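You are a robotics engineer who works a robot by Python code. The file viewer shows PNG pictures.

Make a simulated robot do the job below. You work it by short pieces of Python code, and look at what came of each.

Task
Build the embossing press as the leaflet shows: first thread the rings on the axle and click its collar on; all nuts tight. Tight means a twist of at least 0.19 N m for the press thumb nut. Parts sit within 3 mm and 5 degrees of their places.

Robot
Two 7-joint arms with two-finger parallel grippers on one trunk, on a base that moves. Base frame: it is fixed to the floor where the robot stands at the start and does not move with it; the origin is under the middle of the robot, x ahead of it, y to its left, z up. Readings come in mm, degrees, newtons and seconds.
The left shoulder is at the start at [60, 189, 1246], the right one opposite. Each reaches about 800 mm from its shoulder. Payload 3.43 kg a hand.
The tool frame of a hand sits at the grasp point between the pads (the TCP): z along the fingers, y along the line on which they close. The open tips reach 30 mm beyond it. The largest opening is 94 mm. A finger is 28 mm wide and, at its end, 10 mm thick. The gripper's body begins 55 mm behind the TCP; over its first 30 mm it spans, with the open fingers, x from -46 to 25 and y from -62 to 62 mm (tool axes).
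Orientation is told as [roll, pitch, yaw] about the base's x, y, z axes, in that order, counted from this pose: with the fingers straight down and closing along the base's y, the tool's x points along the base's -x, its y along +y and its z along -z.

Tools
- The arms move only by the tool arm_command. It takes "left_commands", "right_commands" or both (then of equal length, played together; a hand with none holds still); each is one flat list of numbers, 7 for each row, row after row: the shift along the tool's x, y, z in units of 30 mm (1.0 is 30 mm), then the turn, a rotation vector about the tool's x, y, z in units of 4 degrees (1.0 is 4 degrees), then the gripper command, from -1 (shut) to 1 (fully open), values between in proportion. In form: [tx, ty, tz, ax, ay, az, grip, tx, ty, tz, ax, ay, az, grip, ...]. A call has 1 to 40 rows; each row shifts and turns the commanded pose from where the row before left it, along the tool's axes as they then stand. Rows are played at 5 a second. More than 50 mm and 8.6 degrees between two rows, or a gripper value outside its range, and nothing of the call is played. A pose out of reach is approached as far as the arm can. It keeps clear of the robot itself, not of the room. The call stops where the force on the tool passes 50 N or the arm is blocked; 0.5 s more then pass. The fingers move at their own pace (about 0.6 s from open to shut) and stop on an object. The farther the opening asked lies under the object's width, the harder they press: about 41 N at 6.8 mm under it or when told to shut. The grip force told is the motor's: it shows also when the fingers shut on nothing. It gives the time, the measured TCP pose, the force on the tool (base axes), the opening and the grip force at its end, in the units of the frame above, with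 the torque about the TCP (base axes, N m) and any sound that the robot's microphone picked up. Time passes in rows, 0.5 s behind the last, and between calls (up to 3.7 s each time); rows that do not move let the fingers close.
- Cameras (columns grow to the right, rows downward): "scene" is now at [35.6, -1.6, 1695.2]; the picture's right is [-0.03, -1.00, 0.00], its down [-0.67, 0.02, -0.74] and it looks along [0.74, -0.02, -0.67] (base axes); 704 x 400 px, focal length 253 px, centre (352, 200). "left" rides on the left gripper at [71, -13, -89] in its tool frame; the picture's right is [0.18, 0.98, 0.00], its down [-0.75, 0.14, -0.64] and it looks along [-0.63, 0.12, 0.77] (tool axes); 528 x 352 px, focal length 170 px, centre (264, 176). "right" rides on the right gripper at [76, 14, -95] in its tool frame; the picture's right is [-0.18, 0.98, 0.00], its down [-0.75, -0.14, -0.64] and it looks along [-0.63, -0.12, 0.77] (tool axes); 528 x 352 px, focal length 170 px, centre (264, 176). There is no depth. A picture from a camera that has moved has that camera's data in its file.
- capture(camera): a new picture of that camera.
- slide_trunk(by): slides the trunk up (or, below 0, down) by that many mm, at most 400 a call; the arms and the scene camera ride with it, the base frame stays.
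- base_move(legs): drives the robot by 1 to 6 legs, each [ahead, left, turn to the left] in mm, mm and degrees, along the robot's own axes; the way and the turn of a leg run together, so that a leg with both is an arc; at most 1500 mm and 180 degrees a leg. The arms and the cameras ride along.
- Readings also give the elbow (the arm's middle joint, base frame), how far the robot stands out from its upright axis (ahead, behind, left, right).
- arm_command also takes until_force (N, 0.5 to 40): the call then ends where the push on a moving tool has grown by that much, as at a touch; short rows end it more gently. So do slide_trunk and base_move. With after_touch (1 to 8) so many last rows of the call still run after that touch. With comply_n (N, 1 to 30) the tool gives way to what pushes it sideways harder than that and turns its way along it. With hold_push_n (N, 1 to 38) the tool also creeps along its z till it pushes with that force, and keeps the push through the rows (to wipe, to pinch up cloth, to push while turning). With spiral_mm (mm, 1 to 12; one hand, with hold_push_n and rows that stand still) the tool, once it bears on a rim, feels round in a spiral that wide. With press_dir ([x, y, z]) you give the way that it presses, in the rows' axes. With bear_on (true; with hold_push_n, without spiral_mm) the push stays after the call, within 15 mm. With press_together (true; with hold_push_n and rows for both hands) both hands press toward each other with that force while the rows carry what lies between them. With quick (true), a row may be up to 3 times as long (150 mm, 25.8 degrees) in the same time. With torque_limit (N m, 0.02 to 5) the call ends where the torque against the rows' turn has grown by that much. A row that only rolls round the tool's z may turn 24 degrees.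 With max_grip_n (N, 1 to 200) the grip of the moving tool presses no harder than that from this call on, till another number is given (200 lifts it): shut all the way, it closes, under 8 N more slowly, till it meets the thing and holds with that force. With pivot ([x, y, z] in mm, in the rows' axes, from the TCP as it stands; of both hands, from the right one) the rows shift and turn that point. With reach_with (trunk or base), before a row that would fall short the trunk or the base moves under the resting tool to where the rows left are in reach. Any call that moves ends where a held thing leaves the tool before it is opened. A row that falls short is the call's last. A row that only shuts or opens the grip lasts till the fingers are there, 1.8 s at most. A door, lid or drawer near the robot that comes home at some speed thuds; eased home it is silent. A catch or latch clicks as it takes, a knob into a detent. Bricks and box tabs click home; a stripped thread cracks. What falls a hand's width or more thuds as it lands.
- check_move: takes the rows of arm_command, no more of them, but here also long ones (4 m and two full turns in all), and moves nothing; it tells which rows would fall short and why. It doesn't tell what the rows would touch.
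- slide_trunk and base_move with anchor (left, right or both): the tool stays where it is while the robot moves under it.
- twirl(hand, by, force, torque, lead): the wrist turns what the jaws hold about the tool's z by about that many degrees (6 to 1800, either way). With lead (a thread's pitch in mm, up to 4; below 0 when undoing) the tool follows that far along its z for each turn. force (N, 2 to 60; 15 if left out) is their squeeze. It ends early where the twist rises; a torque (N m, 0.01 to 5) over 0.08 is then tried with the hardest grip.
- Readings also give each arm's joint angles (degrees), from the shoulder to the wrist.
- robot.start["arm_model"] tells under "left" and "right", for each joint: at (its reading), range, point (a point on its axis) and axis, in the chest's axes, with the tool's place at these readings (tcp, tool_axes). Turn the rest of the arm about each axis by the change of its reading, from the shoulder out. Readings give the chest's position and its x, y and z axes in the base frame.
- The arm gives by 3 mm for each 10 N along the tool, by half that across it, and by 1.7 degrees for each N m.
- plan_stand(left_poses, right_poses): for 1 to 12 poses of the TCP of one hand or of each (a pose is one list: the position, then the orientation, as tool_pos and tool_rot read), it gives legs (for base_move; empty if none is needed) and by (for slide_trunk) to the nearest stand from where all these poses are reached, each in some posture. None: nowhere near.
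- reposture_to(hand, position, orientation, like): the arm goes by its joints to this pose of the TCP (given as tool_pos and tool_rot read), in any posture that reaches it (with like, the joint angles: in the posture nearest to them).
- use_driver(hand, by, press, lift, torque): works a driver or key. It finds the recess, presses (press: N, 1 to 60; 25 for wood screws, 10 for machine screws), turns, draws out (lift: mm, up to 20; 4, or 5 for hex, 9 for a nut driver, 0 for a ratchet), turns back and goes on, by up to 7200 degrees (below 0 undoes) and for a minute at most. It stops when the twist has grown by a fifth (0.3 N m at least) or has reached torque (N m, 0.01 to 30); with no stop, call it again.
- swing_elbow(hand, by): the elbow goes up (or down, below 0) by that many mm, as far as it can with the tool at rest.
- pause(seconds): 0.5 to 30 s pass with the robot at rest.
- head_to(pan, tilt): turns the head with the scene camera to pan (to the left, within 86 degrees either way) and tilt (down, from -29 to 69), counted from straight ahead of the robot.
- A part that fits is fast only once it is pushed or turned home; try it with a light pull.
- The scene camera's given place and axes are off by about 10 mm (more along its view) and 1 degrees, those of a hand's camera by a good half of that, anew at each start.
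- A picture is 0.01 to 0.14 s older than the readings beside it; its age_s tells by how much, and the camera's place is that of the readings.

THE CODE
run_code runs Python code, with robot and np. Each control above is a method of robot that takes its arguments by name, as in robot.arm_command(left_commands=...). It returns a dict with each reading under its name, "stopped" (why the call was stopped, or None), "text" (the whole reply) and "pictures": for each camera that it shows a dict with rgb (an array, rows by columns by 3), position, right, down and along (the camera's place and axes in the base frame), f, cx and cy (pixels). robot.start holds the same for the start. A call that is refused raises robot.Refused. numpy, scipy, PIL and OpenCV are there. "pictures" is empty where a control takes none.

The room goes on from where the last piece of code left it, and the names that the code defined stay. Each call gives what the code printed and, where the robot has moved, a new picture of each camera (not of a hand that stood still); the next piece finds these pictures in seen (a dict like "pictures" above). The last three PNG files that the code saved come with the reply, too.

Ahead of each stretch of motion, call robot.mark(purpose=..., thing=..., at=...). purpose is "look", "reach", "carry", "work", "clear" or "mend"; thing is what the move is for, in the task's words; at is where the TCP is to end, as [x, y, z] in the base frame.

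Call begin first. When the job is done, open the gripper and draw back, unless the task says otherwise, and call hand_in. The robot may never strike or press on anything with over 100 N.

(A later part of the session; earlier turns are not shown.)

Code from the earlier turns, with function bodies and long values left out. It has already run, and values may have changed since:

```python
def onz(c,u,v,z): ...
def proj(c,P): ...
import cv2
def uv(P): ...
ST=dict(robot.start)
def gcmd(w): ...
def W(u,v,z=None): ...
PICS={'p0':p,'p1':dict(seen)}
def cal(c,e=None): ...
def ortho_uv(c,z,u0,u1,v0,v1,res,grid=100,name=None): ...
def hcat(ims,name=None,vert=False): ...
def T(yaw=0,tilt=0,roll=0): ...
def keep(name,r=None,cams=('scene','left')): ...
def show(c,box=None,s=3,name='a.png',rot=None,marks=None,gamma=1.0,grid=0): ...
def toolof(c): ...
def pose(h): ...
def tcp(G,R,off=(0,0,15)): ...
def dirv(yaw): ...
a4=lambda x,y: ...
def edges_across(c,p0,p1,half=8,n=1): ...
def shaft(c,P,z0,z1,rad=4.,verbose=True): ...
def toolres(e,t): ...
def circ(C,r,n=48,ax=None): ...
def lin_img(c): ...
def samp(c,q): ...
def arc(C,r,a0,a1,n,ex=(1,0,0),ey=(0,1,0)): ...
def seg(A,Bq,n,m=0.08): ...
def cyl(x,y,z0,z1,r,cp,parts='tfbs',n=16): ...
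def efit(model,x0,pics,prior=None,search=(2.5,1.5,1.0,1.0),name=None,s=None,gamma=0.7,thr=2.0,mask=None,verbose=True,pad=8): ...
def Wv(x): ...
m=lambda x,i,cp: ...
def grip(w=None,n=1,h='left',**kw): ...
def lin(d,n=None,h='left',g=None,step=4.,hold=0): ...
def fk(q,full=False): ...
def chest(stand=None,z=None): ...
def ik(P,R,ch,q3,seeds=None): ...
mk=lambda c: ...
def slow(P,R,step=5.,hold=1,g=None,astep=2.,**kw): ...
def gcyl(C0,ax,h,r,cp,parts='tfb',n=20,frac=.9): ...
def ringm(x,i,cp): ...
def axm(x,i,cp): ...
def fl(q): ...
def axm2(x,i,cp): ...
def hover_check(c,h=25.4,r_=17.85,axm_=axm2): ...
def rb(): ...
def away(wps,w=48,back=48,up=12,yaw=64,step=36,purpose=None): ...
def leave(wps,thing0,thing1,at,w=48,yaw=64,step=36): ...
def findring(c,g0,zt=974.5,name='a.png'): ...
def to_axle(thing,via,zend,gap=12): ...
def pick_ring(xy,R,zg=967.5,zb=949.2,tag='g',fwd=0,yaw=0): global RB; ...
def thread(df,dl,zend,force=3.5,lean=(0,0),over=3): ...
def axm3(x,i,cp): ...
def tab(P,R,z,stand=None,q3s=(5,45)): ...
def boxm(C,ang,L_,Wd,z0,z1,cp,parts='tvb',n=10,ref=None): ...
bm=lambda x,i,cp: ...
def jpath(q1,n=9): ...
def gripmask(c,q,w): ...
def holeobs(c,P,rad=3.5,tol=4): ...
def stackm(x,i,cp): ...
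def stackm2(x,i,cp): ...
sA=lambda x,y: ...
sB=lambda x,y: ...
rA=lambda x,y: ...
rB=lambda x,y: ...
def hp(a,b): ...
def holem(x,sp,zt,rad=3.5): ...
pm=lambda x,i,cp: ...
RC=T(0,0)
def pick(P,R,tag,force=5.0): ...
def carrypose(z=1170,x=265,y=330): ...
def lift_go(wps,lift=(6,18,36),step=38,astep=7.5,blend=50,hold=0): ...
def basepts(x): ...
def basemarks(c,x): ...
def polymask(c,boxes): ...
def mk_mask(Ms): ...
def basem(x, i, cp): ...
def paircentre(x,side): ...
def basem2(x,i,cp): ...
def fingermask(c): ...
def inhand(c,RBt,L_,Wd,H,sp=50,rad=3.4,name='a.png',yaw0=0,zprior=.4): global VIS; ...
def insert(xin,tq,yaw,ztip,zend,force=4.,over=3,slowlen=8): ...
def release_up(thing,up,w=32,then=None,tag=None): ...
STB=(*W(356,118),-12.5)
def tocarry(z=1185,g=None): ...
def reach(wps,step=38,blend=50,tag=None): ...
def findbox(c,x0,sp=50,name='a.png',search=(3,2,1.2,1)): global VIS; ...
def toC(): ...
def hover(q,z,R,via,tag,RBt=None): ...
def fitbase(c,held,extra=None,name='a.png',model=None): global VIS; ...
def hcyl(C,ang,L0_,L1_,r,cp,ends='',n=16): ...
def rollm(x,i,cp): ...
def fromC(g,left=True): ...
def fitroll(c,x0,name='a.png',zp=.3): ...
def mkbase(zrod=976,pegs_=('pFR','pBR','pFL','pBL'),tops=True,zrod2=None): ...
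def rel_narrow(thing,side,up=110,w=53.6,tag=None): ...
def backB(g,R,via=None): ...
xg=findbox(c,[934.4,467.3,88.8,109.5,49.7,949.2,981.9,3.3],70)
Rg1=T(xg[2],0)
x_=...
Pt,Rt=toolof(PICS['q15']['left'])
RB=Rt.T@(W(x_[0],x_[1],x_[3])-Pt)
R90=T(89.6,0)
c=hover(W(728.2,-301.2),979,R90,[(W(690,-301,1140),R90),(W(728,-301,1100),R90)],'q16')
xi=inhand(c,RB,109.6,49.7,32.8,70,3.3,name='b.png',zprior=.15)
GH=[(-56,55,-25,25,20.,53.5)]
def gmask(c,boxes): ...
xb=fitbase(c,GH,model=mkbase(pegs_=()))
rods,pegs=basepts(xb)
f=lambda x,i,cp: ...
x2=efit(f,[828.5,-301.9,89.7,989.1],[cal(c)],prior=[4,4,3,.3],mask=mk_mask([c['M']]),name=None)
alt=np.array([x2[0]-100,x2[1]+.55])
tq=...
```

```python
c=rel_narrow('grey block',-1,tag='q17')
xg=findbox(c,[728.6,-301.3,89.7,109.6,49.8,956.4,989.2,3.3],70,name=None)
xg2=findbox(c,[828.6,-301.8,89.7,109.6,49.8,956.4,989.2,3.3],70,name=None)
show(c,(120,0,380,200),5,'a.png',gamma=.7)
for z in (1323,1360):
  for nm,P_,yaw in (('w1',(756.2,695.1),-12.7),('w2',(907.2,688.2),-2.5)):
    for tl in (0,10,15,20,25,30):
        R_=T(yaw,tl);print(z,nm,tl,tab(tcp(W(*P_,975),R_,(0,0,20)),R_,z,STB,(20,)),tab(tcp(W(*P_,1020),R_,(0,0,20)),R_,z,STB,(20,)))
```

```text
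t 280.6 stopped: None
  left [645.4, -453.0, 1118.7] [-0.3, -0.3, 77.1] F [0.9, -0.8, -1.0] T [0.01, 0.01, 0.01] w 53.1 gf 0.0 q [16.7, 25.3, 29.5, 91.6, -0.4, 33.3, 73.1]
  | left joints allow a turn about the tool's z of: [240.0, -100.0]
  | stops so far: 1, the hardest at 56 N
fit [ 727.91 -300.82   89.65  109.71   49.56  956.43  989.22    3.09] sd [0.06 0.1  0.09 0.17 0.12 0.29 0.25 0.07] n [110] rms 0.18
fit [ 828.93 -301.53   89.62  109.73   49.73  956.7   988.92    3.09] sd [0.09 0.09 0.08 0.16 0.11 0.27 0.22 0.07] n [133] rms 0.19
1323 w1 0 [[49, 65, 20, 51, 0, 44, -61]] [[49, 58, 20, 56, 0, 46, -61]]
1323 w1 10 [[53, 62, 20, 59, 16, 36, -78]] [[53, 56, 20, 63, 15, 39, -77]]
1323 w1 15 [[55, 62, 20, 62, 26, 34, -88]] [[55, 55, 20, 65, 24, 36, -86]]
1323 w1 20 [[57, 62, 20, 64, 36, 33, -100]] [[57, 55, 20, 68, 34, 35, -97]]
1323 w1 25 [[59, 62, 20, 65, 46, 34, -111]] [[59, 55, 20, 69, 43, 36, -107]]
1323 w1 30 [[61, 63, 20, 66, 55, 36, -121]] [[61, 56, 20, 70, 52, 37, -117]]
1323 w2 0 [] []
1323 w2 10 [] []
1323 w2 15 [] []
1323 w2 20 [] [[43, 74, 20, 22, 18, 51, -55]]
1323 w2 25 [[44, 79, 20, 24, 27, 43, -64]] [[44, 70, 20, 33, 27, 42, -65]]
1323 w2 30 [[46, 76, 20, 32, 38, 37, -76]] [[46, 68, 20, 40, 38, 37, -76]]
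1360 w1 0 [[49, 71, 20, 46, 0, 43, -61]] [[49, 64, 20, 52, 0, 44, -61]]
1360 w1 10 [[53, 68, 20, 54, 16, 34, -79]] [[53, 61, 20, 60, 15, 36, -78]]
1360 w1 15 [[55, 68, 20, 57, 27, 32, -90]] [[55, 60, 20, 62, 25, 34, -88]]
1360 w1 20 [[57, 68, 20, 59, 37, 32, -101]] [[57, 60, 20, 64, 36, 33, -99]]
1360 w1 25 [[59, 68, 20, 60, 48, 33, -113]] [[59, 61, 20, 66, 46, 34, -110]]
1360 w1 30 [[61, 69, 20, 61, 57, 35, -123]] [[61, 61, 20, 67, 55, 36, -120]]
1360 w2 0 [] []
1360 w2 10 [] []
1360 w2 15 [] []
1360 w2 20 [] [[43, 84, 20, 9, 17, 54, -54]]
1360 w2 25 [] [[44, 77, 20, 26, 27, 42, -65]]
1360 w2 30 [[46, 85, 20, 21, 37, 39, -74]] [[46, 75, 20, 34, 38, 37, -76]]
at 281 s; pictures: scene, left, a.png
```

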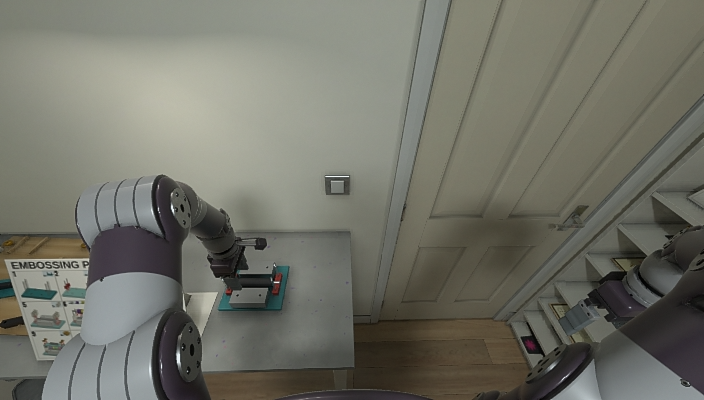

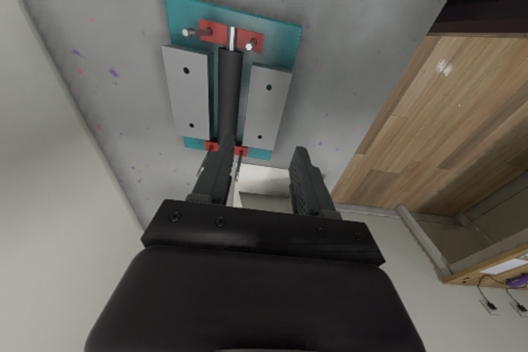

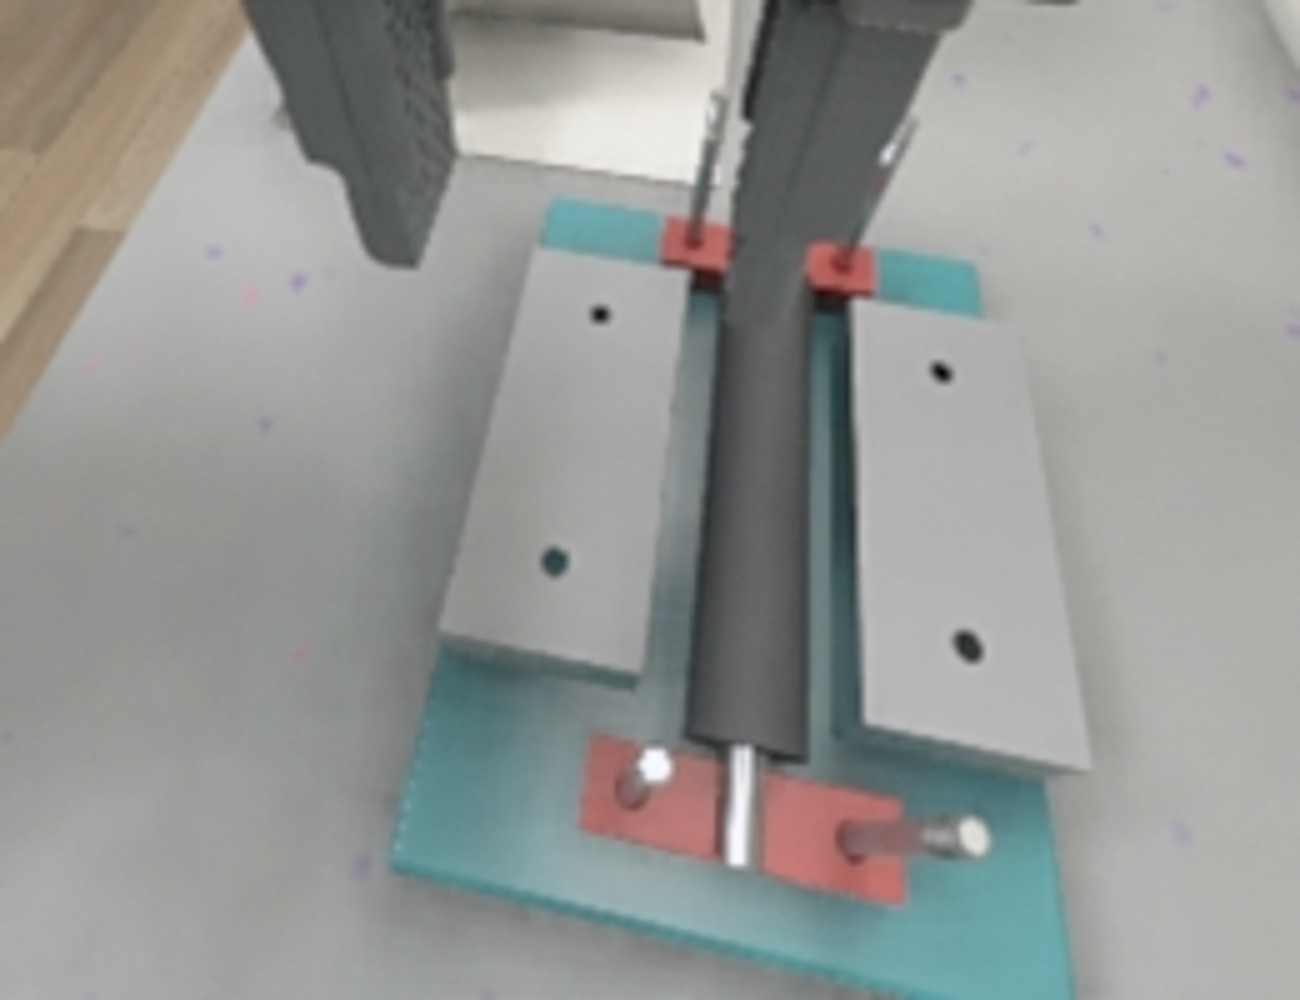

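```python
Rw=T(-12.7,0)
robot.mark(purpose='reach',thing='white block',at=list(map(float,W(756.2,695.1,998.4))))
backB(gcmd(38),T(0,0))
c=reach([(W(740,630,1130),Rw),(W(756.2,695.1,1075),Rw),(W(756.2,695.1,1032),Rw)],tag='reach_white1',blend=40)
xw=findbox(c,[756.2,695.1,-12.7,72,18,949.2,982.4,3.4],50)
```

```text
t 284.8 stopped: None
  left [478.0, -387.5, 1183.1] [-0.3, -0.2, -12.5] F [0.1, 0.2, 0.2] T [0.0, -0.01, -0.02] w 38.7 gf 0.0 q [35.3, -5.7, 33.2, 123.4, 0.6, 29.1, -35.9]
  | left joints allow a turn about the tool's z of: [130.0, -200.0]
  | stops so far: 1, the hardest at 56 N
t 289.0 stopped: None
  | stops so far: 1, the hardest at 56 N
  base [373.7   41.4  -12.49] [368.0, 39.7, -12.5] chest [373.7, 41.4, 1325.2] out [319.0, 259.0, 385.0, 534.0]
[355.88 121.3    0.  ]
every row is in reach 11
t 292.5 stopped: None
  left [885.2, 515.4, 1030.5] [-0.2, -0.1, -25.1] F [-0.2, -0.1, -0.9] T [-0.01, -0.01, 0.0] w 38.7 gf 0.0 q [48.7, 58.5, 19.1, 58.8, 0.3, 43.6, -61.7]
  | left joints allow a turn about the tool's z of: [110.0, -230.0]
  | stops so far: 1, the hardest at 56 N
  miss uvz [-1.17 -0.72 -0.33] deg [-0.22 -0.11  0.03] | reading-cam [-2.22  0.9  -1.17]
fit [758.46 694.17 -12.42  71.99  18.2  949.29 982.34   3.39] sd [0.12 0.04 0.09 0.16 0.09 0.26 0.21 0.06] n [138] rms 0.24
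at 292 s; pictures: scene, right, left, a.png
```

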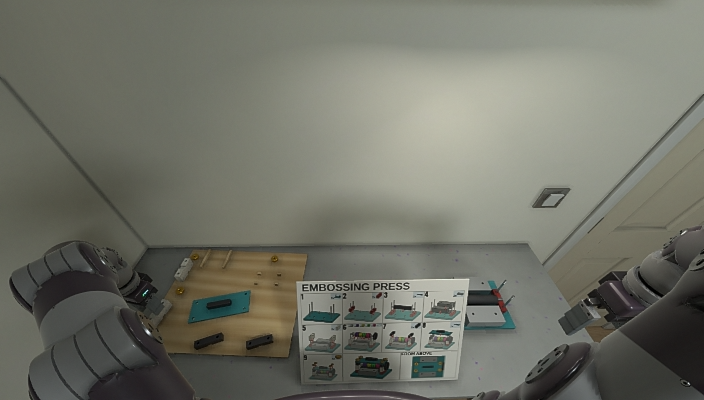

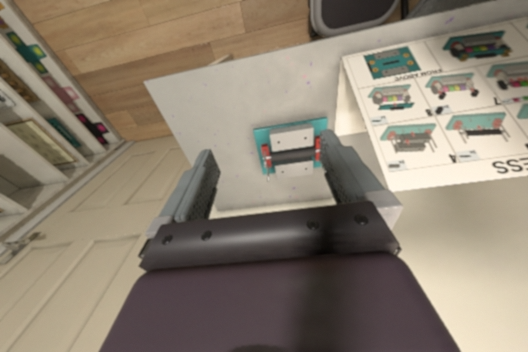

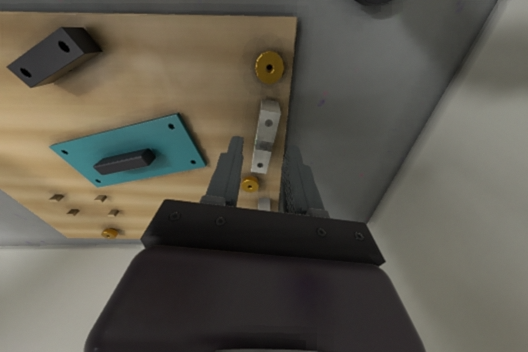

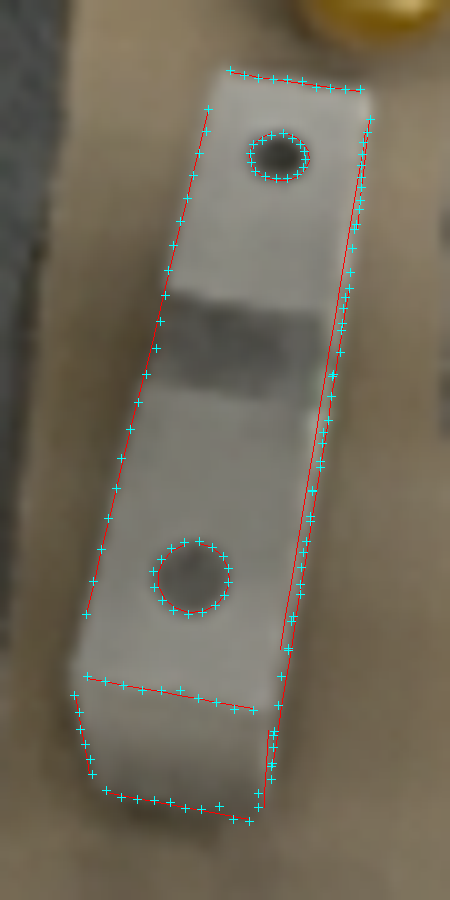

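```python
Rw=T(xw[2],0)
c=pick(W(xw[0],xw[1],982.4-14+30),Rw,'white1')
assert 15<ST['left_grip_width']<20
Pt,Rt=pose('left');RB=Rt.T@(W(xw[0],xw[1],949.2)-Pt);print(RB)
xi=inhand(c,RB,72,18,33,50,3.4,name=None,zprior=.3)
Pt,Rt=toolof(c);RB=Rt.T@(W(xi[0],xi[1],xi[3])-Pt)
robot.mark(purpose='carry',thing='white block',at=list(map(float,W(779,-226.6,975.5+49))))
r=lift_go([(W(745,640,1110),Rw),(carrypose(1185),RC)],hold=1)
assert ST['left_grip_width']>15
toC()
c=keep('q18',None,('left',))['left']
xi=inhand(c,RB,72,18,33,50,3.4,zprior=.3)
```

```text
t 294.3 stopped: None
  left [891.6, 514.4, 996.8] [0.0, 0.2, -24.8] F [0.2, 0.4, -0.4] T [-0.05, 0.03, 0.0] w 38.7 gf 0.2 q [48.2, 64.4, 18.5, 54.7, -0.1, 42.4, -60.5]
  | left joints allow a turn about the tool's z of: [110.0, -230.0]
  | stops so far: 1, the hardest at 56 N
  miss uvz [ 1.55  0.49 -1.45] deg [ 0.07 -0.    0.03] | reading-cam [-0.74  0.71 -0.15]
t 294.8 stopped: None
  left [891.8, 514.9, 996.5] [-0.1, 0.3, -24.8] F [0.2, -0.1, -0.9] T [-0.01, -0.02, 0.03] w 17.4 gf 41.3 q [48.3, 64.7, 18.3, 54.5, -0.1, 42.6, -60.5]
  | left joints allow a turn about the tool's z of: [110.0, -230.0]
  | stops so far: 1, the hardest at 56 N
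[-0.43 -2.82 48.4 ]
fit [757.03 694.9  -11.45 949.3   72.12  17.97  32.96   3.38] sd [0.16 0.12 0.24 0.24 0.16 0.17 0.16 0.09] n [64] rms 0.23
pred [758.46 694.17 949.2 ] -12.41 in tool [ 1.13 -2.42 48.3 ]
every row is in reach 14
t 298.0 stopped: None
  left [702.8, 306.3, 1185.1] [-0.1, 0.0, -12.6] F [-0.5, 0.0, -0.8] T [-0.02, -0.01, 0.0] w 17.3 gf 41.5 q [34.6, -7.0, 34.1, 123.3, 0.2, 29.6, -34.9]
  | left joints allow a turn about the tool's z of: [130.0, -200.0]
  | stops so far: 1, the hardest at 56 N
  miss uvz [-0.4  -3.03  0.87] deg [-0.04  0.   -0.09] | reading-cam [-1.66 -0.09 -0.77]
t 302.2 stopped: None
  | stops so far: 1, the hardest at 56 N
  base [ 149.   -650.9   -12.57] [143.9, -652.7, -12.5] chest [149.0, -650.9, 1325.5] out [319.0, 260.0, 383.0, 531.0]
[ 286.35 -603.22    0.  ]
fit [ 548.97 -274.77    0.22 1137.69   72.28   17.86   33.      3.35] sd [0.13 0.07 0.12 0.23 0.14 0.11 0.15 0.05] n [81] rms 0.23
pred [ 549.25 -277.26 1137.32] -0.23 in tool [ 1.42  0.08 47.93]
at 302 s; pictures: scene, right, left, a.png
```

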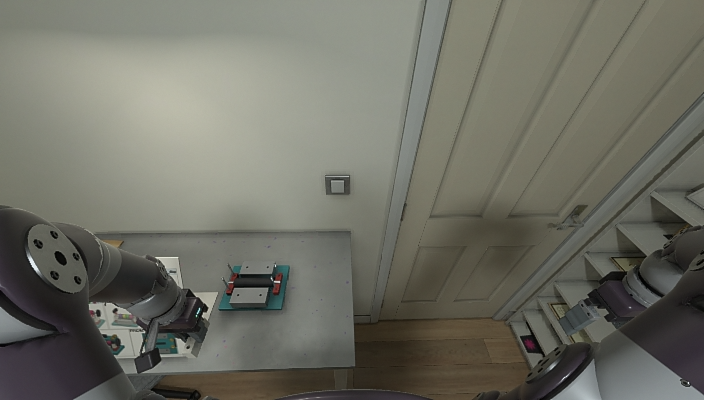

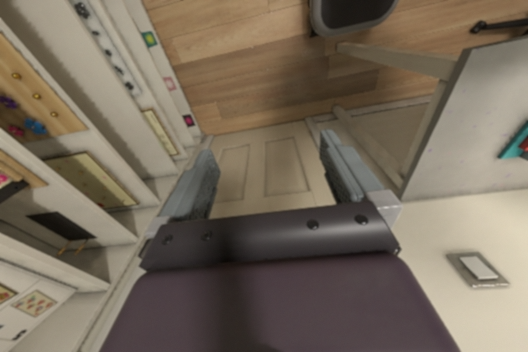

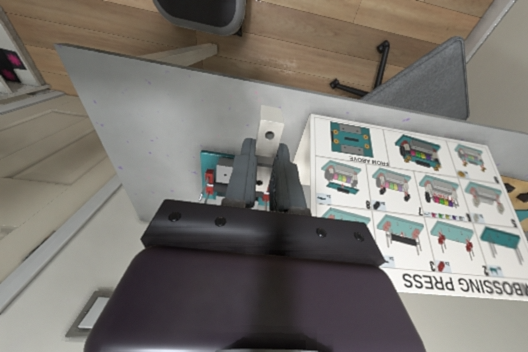

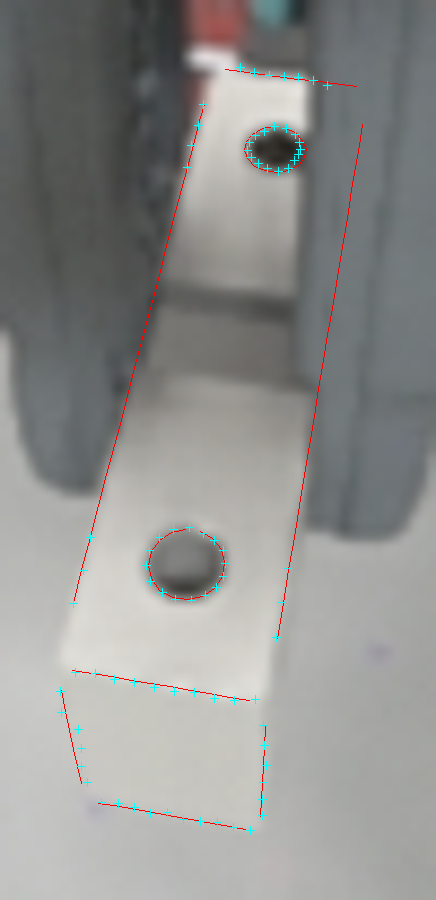

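```python
xi=inhand(PICS['q18']['left'],np.array([1.3,0,48.2]),72,18,33,50,3.4,zprior=.3,name=None)
xi0=inhand(PICS['pick_white1']['left'],np.array([1.3,0,48.2]),72,18,33,50,3.4,zprior=.3,name=None)
Pt,Rt=toolof(PICS['q18']['left']);RB=Rt.T@(W(xi[0],xi[1],xi[3])-Pt)
BASE=[778.6,-301.7,-0.33,956.4,1050.5,968,155,195.1,2.9]
R_=T(-0.6,0)
c=hover(paircentre(BASE,'L'),1060,R_,[(W(730,-285,1150),R_)],'q19')
xi=inhand(c,RB,72,18,33,50,3.4,name='b.png',zprior=.2)
WH=[(-35,37.5,-9,9,15,48.5)]
def mkbase2(zrod,zrod2,edges=True,greys=True,tops=True):
    f0=mkbase(zrod,(),tops,zrod2)
    def f(x,i,cp):
        out=f0(x,i,cp)
        if not edges: out=out[4:]
        if greys:
            a=np.radians(x[2])
            for s_ in (-1,1):
                C=[x[0]+s_*50*np.cos(a),x[1]+s_*50*np.sin(a),x[2]+90]
                out+=holem(C,70,x[3]+32.7,3.25)
        return out
    return f
xb=fitbase(c,WH,model=mkbase2(976,976))
print(uv(np.array([*paircentre(xb,'L'),0])))
```

```text
fit [ 548.98 -274.76    0.23 1137.72   72.27   17.86   32.96    3.35] sd [0.13 0.06 0.13 0.23 0.14 0.11 0.15 0.05] n [83] rms 0.21
pred [ 549.09 -274.85 1137.42] -0.23 in tool [ 1.41  0.08 47.9 ]
fit [757.38 697.33 -11.65 949.62  72.09  18.54  32.99   3.42] sd [0.14 0.08 0.15 0.23 0.14 0.11 0.16 0.05] n [79] rms 0.25
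pred [757.38 697.29 949.4 ] -12.41 in tool [ 1.3   0.03 47.98]
every row is in reach 14
t 305.4 stopped: None
  left [713.0, -392.1, 1107.7] [0.0, 0.0, -13.3] F [-0.6, -0.6, -1.0] T [0.03, 0.01, 0.02] w 17.3 gf 41.1 q [23.5, 42.2, 19.6, 75.3, 0.0, 42.8, -24.2]
  | left joints allow a turn about the tool's z of: [140.0, -190.0]
  | stops so far: 1, the hardest at 56 N
  miss uvz [ 0.29 -1.08 -0.08] deg [ 0.11 -0.04 -0.03] | reading-cam [ 0.1  -0.64 -0.12]
fit [ 779.17 -227.72    0.21 1059.98   72.     18.09   33.11    3.33] sd [0.11 0.08 0.14 0.17 0.13 0.1  0.14 0.05] n [87] rms 0.23
pred [ 779.33 -227.69 1059.92] -0.63 in tool [ 1.58  0.05 47.84]
fit [ 779.17 -300.83   -0.28  956.47 1051.26  968.    154.8   195.6     2.82] sd [0.07 0.07 0.04 0.22 0.15 1.   0.2  0.18 0.03] n [164] rms 0.27
[ 779.54 -225.84    0.  ]
at 305 s; pictures: scene, left, b.png, a.png
```

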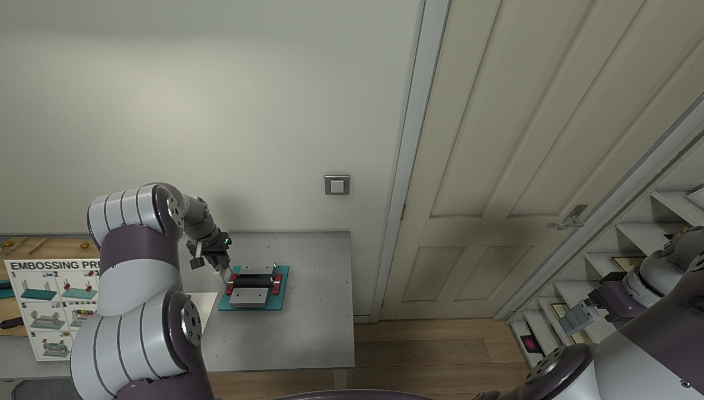

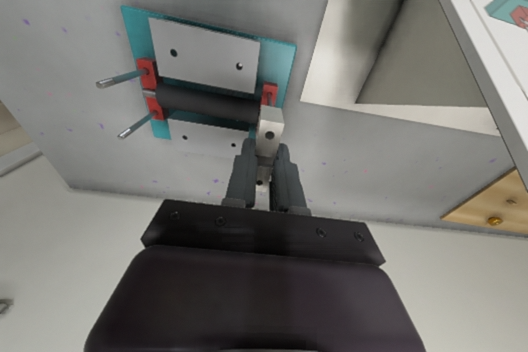

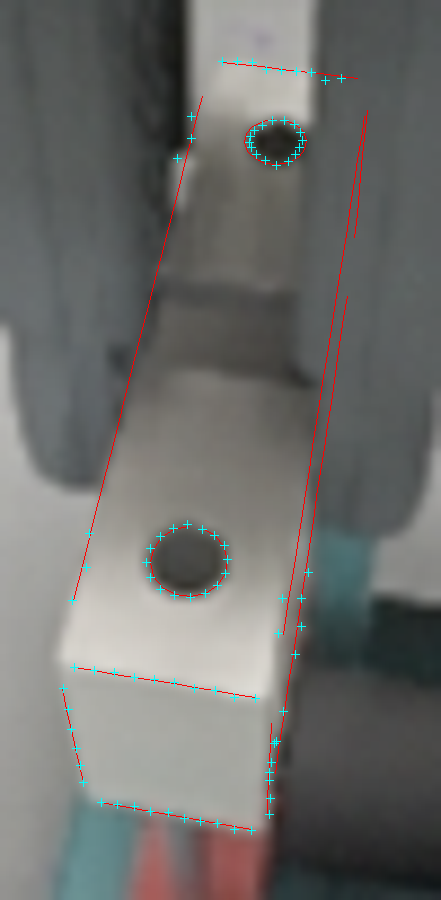

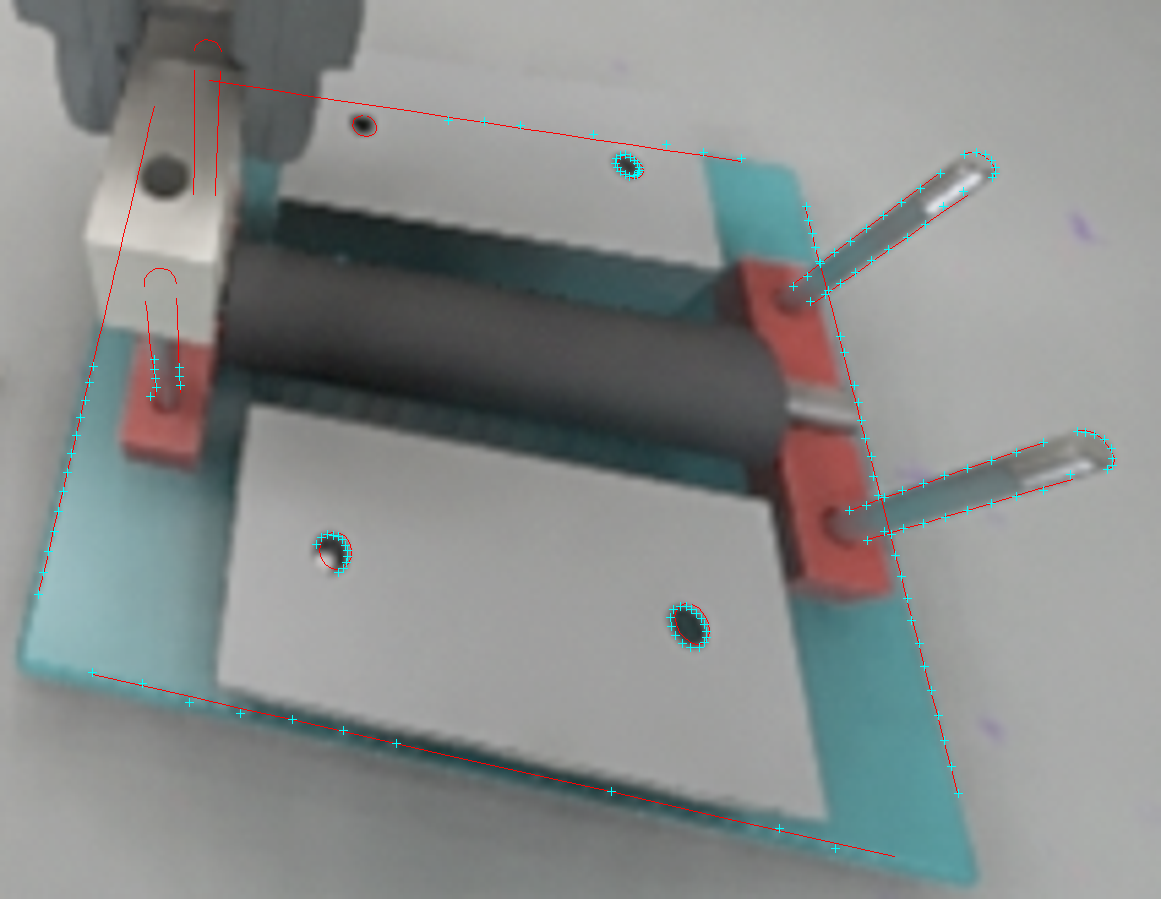

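```python
xi_=xi.copy();xi_[2]=-0.1
r=insert(xi_,[779.5,-225.95],-0.3,1052.5,975.5,force=4)
```

```text
t 310.9 stopped: stopped in row 25 (left hand): the force on the tool changed by as much as was asked; the commanded pose now lies on the row's line, as far along as the tool got
  left [712.6, -392.9, 1024.0] [0.0, 0.1, -13.3] F [-1.0, -0.5, -0.1] T [-0.01, -0.01, -0.02] w 17.3 gf 41.3 q [23.7, 52.7, 21.9, 69.9, 0.1, 35.5, -24.3]
  | left joints allow a turn about the tool's z of: [140.0, -190.0]
  | stops so far: 1, the hardest at 56 N
  | stopped in row 25 (left hand): the force on the tool changed by as much as was asked; the commanded pose now lies on the row's line, as far along as the tool got
part bottom at [ 779.69 -226.52  977.21]
at 311 s; pictures: scene, left
```

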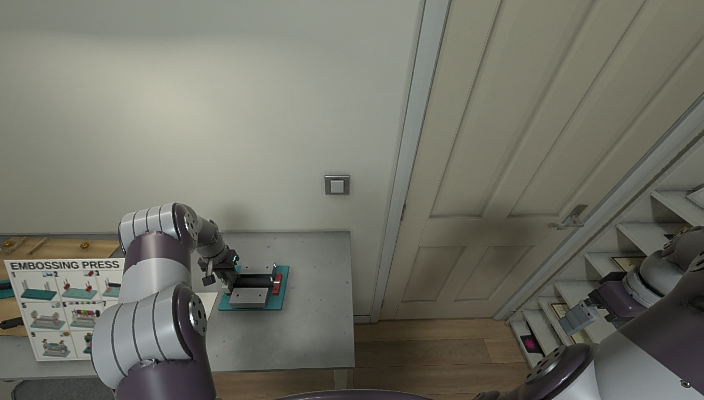

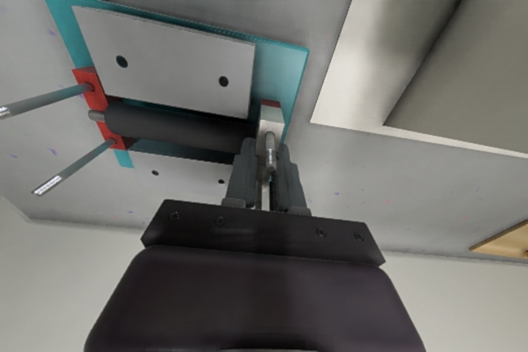

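```python
c=release_up('white block',100,w=30,tag='q20')
xw=findbox(c,[779.5,-226,-.3,72,18,976,1009,3.4],0,name=None)
show(c,(60,0,330,220),5,'a.png',gamma=.7)
for z in (1290,1323):
  for tl in (22,25,28,32):
    R_=T(-2.5,tl);print(z,tl,[tab(tcp(W(907.2+du,688.2,zz),R_,(0,0,30)),R_,z,STB,(15,)) for du,zz in ((0,972),(-14,1002),(-40,1040))])
    R_=T(0,tl);print('   C',[tab(tcp(W(779,-376.6,zz),R_,(0,0,30)),R_,z,(*W(285,-605),-12.5),(20,)) for zz in (998,1090)])
```

```text
t 313.4 stopped: None
  left [712.0, -389.4, 1123.6] [0.0, 0.1, -13.3] F [0.5, -0.7, -0.2] T [0.0, 0.0, -0.02] w 30.2 gf 0.0 q [23.8, 40.4, 19.1, 75.5, 0.0, 44.9, -24.4]
  | left joints allow a turn about the tool's z of: [140.0, -190.0]
  | stops so far: 1, the hardest at 56 N
fit [ 780.75 -226.55   -0.65   72.22   18.47  975.88 1009.25    3.4 ] sd [0.11 0.06 0.13 0.17 0.1  0.28 0.26 0.2 ] n [82] rms 0.17
1290 22 [[[44, 73, 15, 34, 23, 44, -61]], [[45, 66, 15, 44, 24, 42, -63]], [[47, 57, 15, 56, 26, 41, -67]]]
   C [[[7, 38, 20, 108, -17, -8, 11]], [[7, 22, 20, 110, 24, 6, -30]]]
1290 25 [[[45, 72, 15, 39, 29, 40, -67]], [[46, 65, 15, 48, 30, 39, -70]], [[48, 56, 15, 59, 32, 38, -73]]]
   C [[[7, 38, 20, 111, -12, -14, 6]], [[7, 22, 20, 113, 83, 3, -89], [7, 22, 20, 113, -98, -3, 92]]]
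1290 28 [[[45, 70, 15, 43, 35, 37, -74]], [[46, 64, 15, 52, 37, 36, -76]], [[49, 55, 15, 62, 38, 36, -80]]]
   C [[[7, 39, 20, 113, -10, -20, 3]], [[7, 22, 20, 116, -33, -6, 27]]]
1290 32 [[[47, 69, 15, 48, 45, 34, -84]], [[48, 63, 15, 55, 47, 34, -87]], [[50, 55, 15, 65, 48, 34, -90]]]
   C [[[7, 39, 20, 116, -9, -27, 1]], [[7, 22, 20, 119, -18, -13, 11]]]
1323 22 [[[44, 79, 15, 28, 23, 44, -61]], [[45, 71, 15, 41, 25, 41, -64]], [[47, 61, 15, 54, 27, 38, -69]]]
   C [[[7, 44, 20, 106, -12, -12, 6]], [[7, 28, 20, 110, 83, 3, -89], [7, 28, 20, 110, -97, -3, 91]]]
1323 25 [[[45, 77, 15, 34, 29, 40, -67]], [[46, 69, 15, 45, 31, 37, -71]], [[48, 60, 15, 57, 34, 36, -76]]]
   C [[[7, 44, 20, 108, -10, -18, 3]], [[7, 28, 20, 113, -29, -6, 23]]]
1323 28 [[[45, 76, 15, 38, 36, 37, -74]], [[46, 69, 15, 48, 38, 35, -78]], [[49, 60, 15, 60, 41, 34, -83]]]
   C [[[7, 45, 20, 111, -8, -23, 1]], [[7, 28, 20, 115, -17, -11, 11]]]
1323 32 [[[47, 75, 15, 43, 46, 34, -85]], [[48, 68, 15, 52, 49, 33, -89]], [[50, 59, 15, 63, 51, 32, -94]]]
   C [[[7, 46, 20, 113, -8, -31, 0]], [[7, 28, 20, 118, -12, -19, 5]]]
at 313 s; pictures: scene, left, a.png
```

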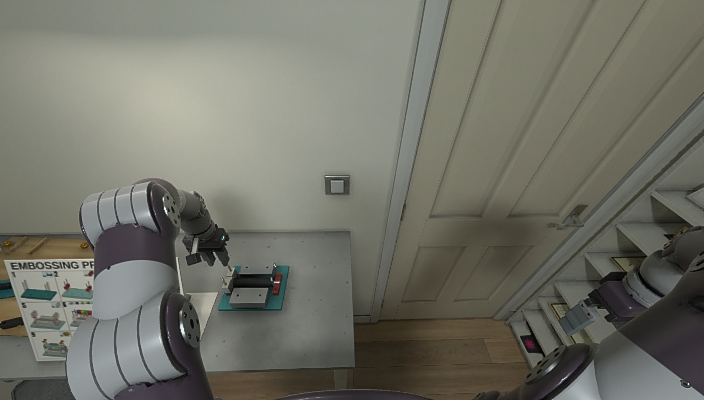

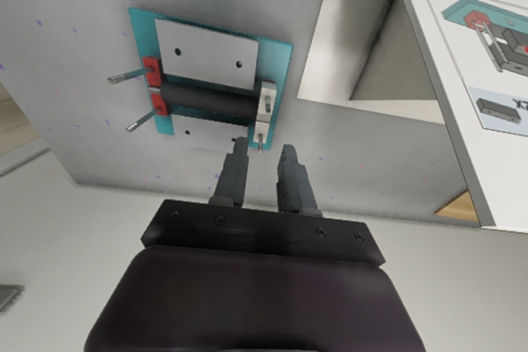

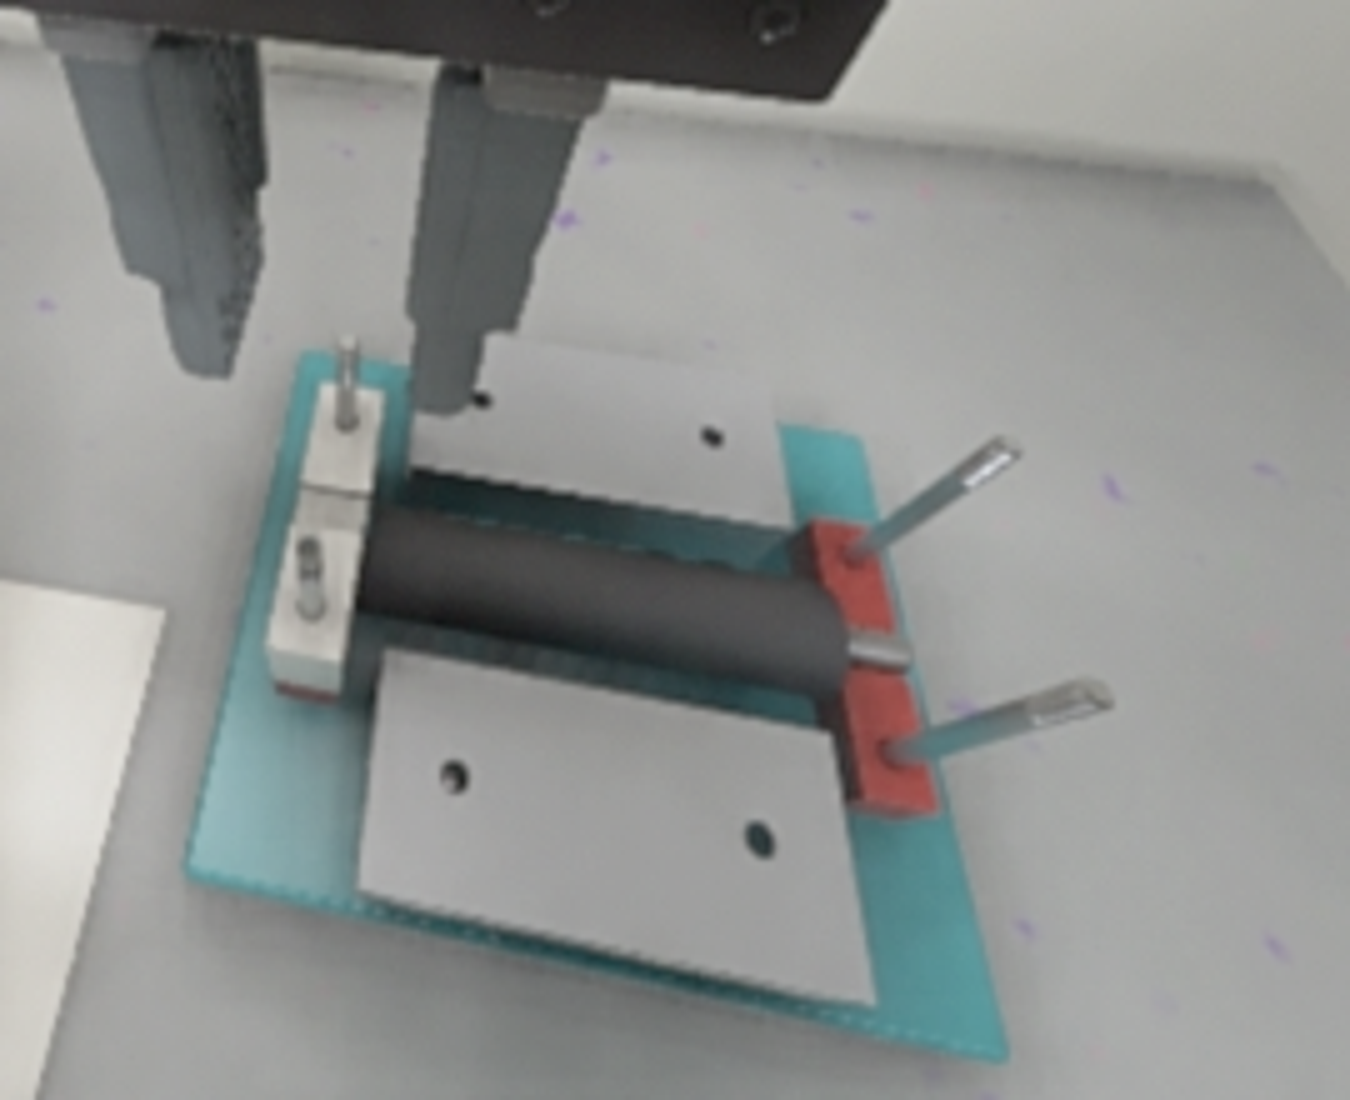

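```python
for su,sv in ((200,-605),(160,-605),(130,-605)):
  for tl in (22,25):
    R_=T(0,tl);print(su,sv,tl,[tab(tcp(W(779,-376.6,zz),R_,(0,0,30)),R_,1323,(*W(su,sv),-12.5),(20,)) for zz in (998,1090)])
for tl in (0,10,25):
    R_=T(0,tl);print(tl,tab(W(356+265,118+330,1185),R_,1323,STB,(30,)))
show(PICS['reach_white1']['left'],(200,130,330,240),8,'a.png',gamma=.7)
show(PICS['p37']['left'],(60,100,270,220),6,'b.png',gamma=.7)
```

```text
200 -605 22 [[[5, 51, 20, 83, 27, 4, -32]], [[5, 37, 20, 87, 8, 14, -13]]]
200 -605 25 [[[5, 50, 20, 86, -55, -3, 51]], [[5, 36, 20, 91, 16, 9, -21]]]
160 -605 22 [[[5, 55, 20, 71, 9, 12, -13]], [[5, 43, 20, 75, 5, 21, -9]]]
160 -605 25 [[[5, 55, 20, 74, 18, 7, -23]], [[5, 42, 20, 78, 8, 15, -12]]]
130 -605 22 [[[5, 60, 20, 59, 5, 19, -9]], [[5, 47, 20, 64, 4, 27, -8]]]
130 -605 25 [[[5, 59, 20, 63, 9, 13, -13]], [[5, 46, 20, 68, 6, 21, -9]]]
0 [[35, -4, 30, 125, 0, 29, -35]]
10 [[40, -8, 30, 132, 20, 19, -58]]
25 [[50, -9, 30, 140, -96, -19, 49], [50, -9, 30, 140, 84, 19, -131]]
at 313 s; pictures: a.png, b.png
```

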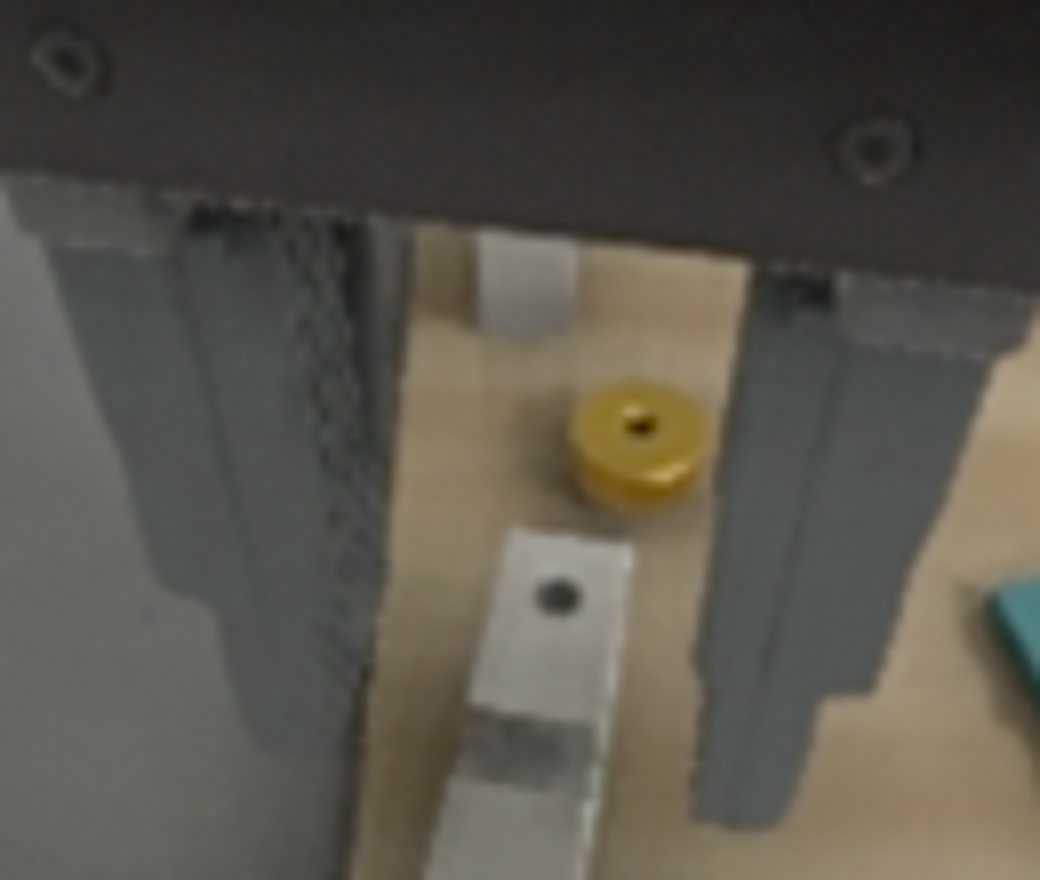

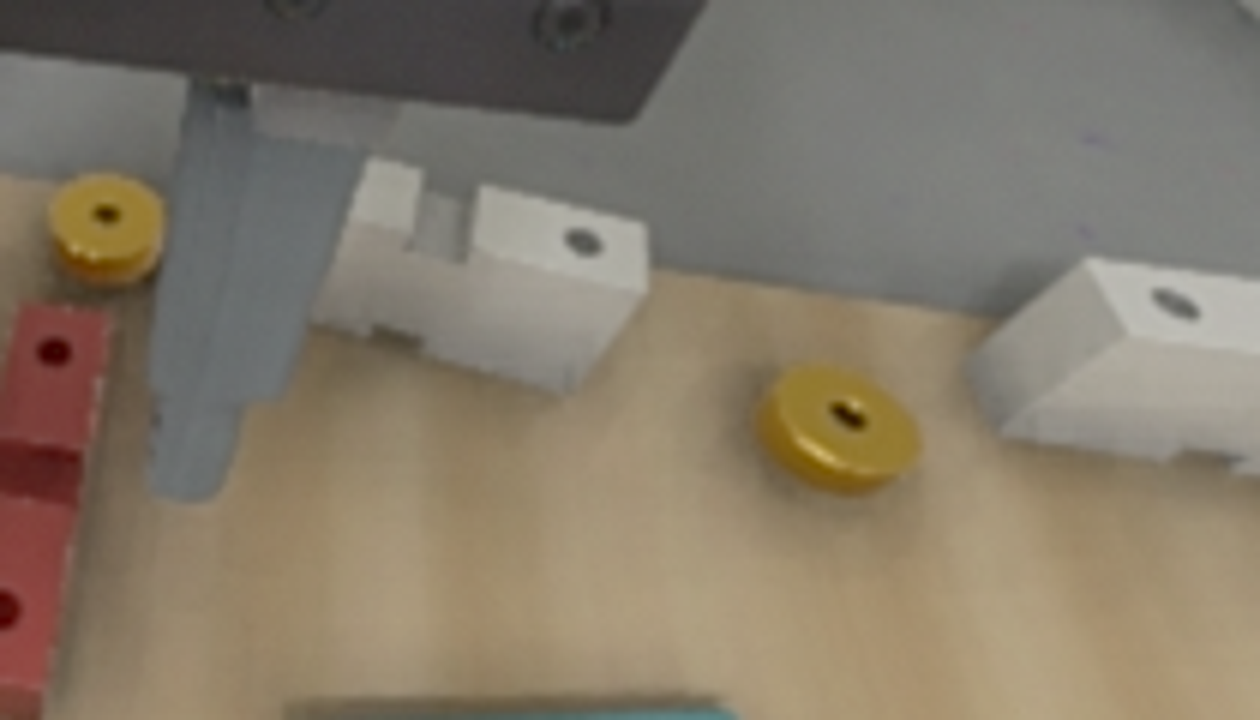

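```python
s=keep('s20',None,('scene','right'));cs=cal(s['scene'])
for p in ((505,320),(530,352),(545,373),(375,320)): print(p,uv(onz(cs,*p,0)))
print(uv(np.array(ST['right_tool_pos'])),uv(np.array(ST['right_elbow'])) if 'right_elbow' in ST else [k for k in ST if 'elb' in k])
ims=[show(s['right'],None,1.5,None,gamma=.7),show(PICS['q18']['left'],None,1.5,None,gamma=.7)]
hcat(ims,'a.png')
cr=cal(s['right'])
ortho_uv(cr,0,-600,1100,-1800,0,2.0,grid=200,name='b.png')
```

```text
(505, 320) [ 1018.81 -1697.15    -0.  ]
(530, 352) [  822.31 -1763.05     0.  ]
(545, 373) [  710.18 -1792.25    -0.  ]
(375, 320) [1035.58 -806.98    0.  ]
[  515.95 -1077.06  1286.6 ] [ 392.54 -874.77 1630.5 ]
at 313 s; pictures: a.png, b.png
```

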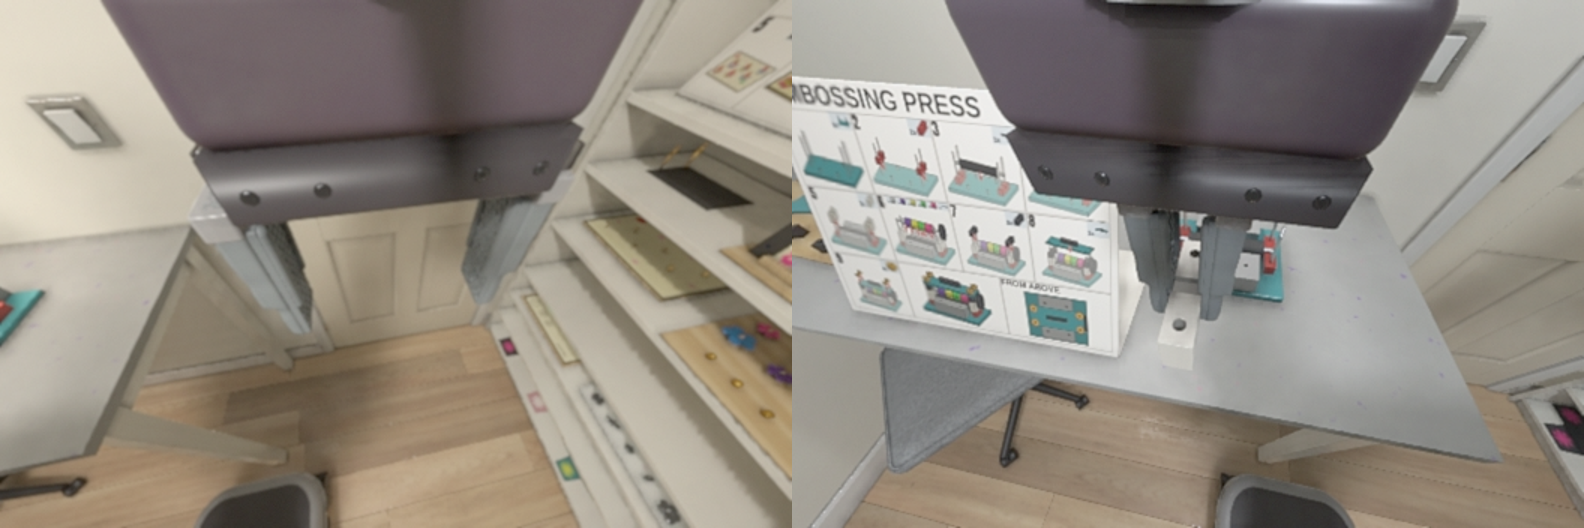

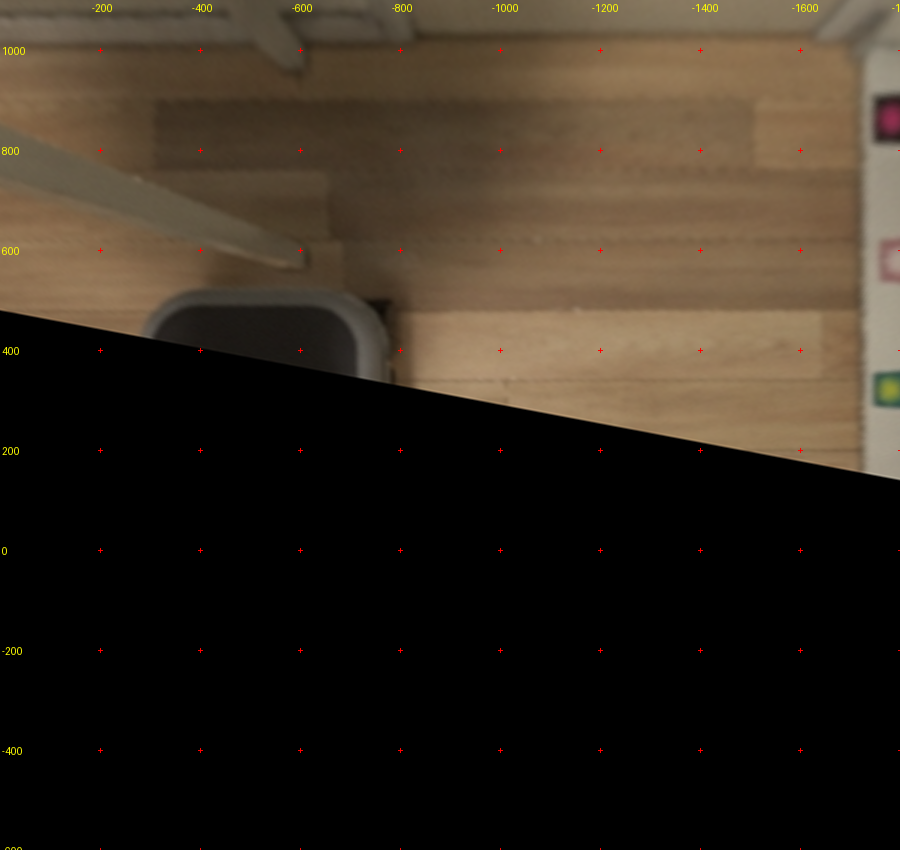

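```python
ims=[ortho_uv(cal(PICS['p0'][k]),0,-600,1000,-1400,400,2.5,grid=200) for k in ('right','scene')]
hcat(ims,'a.png')
show(PICS['p0']['right'],None,2,'b.png',gamma=.7)
```

```text
at 313 s; pictures: a.png, b.png
```

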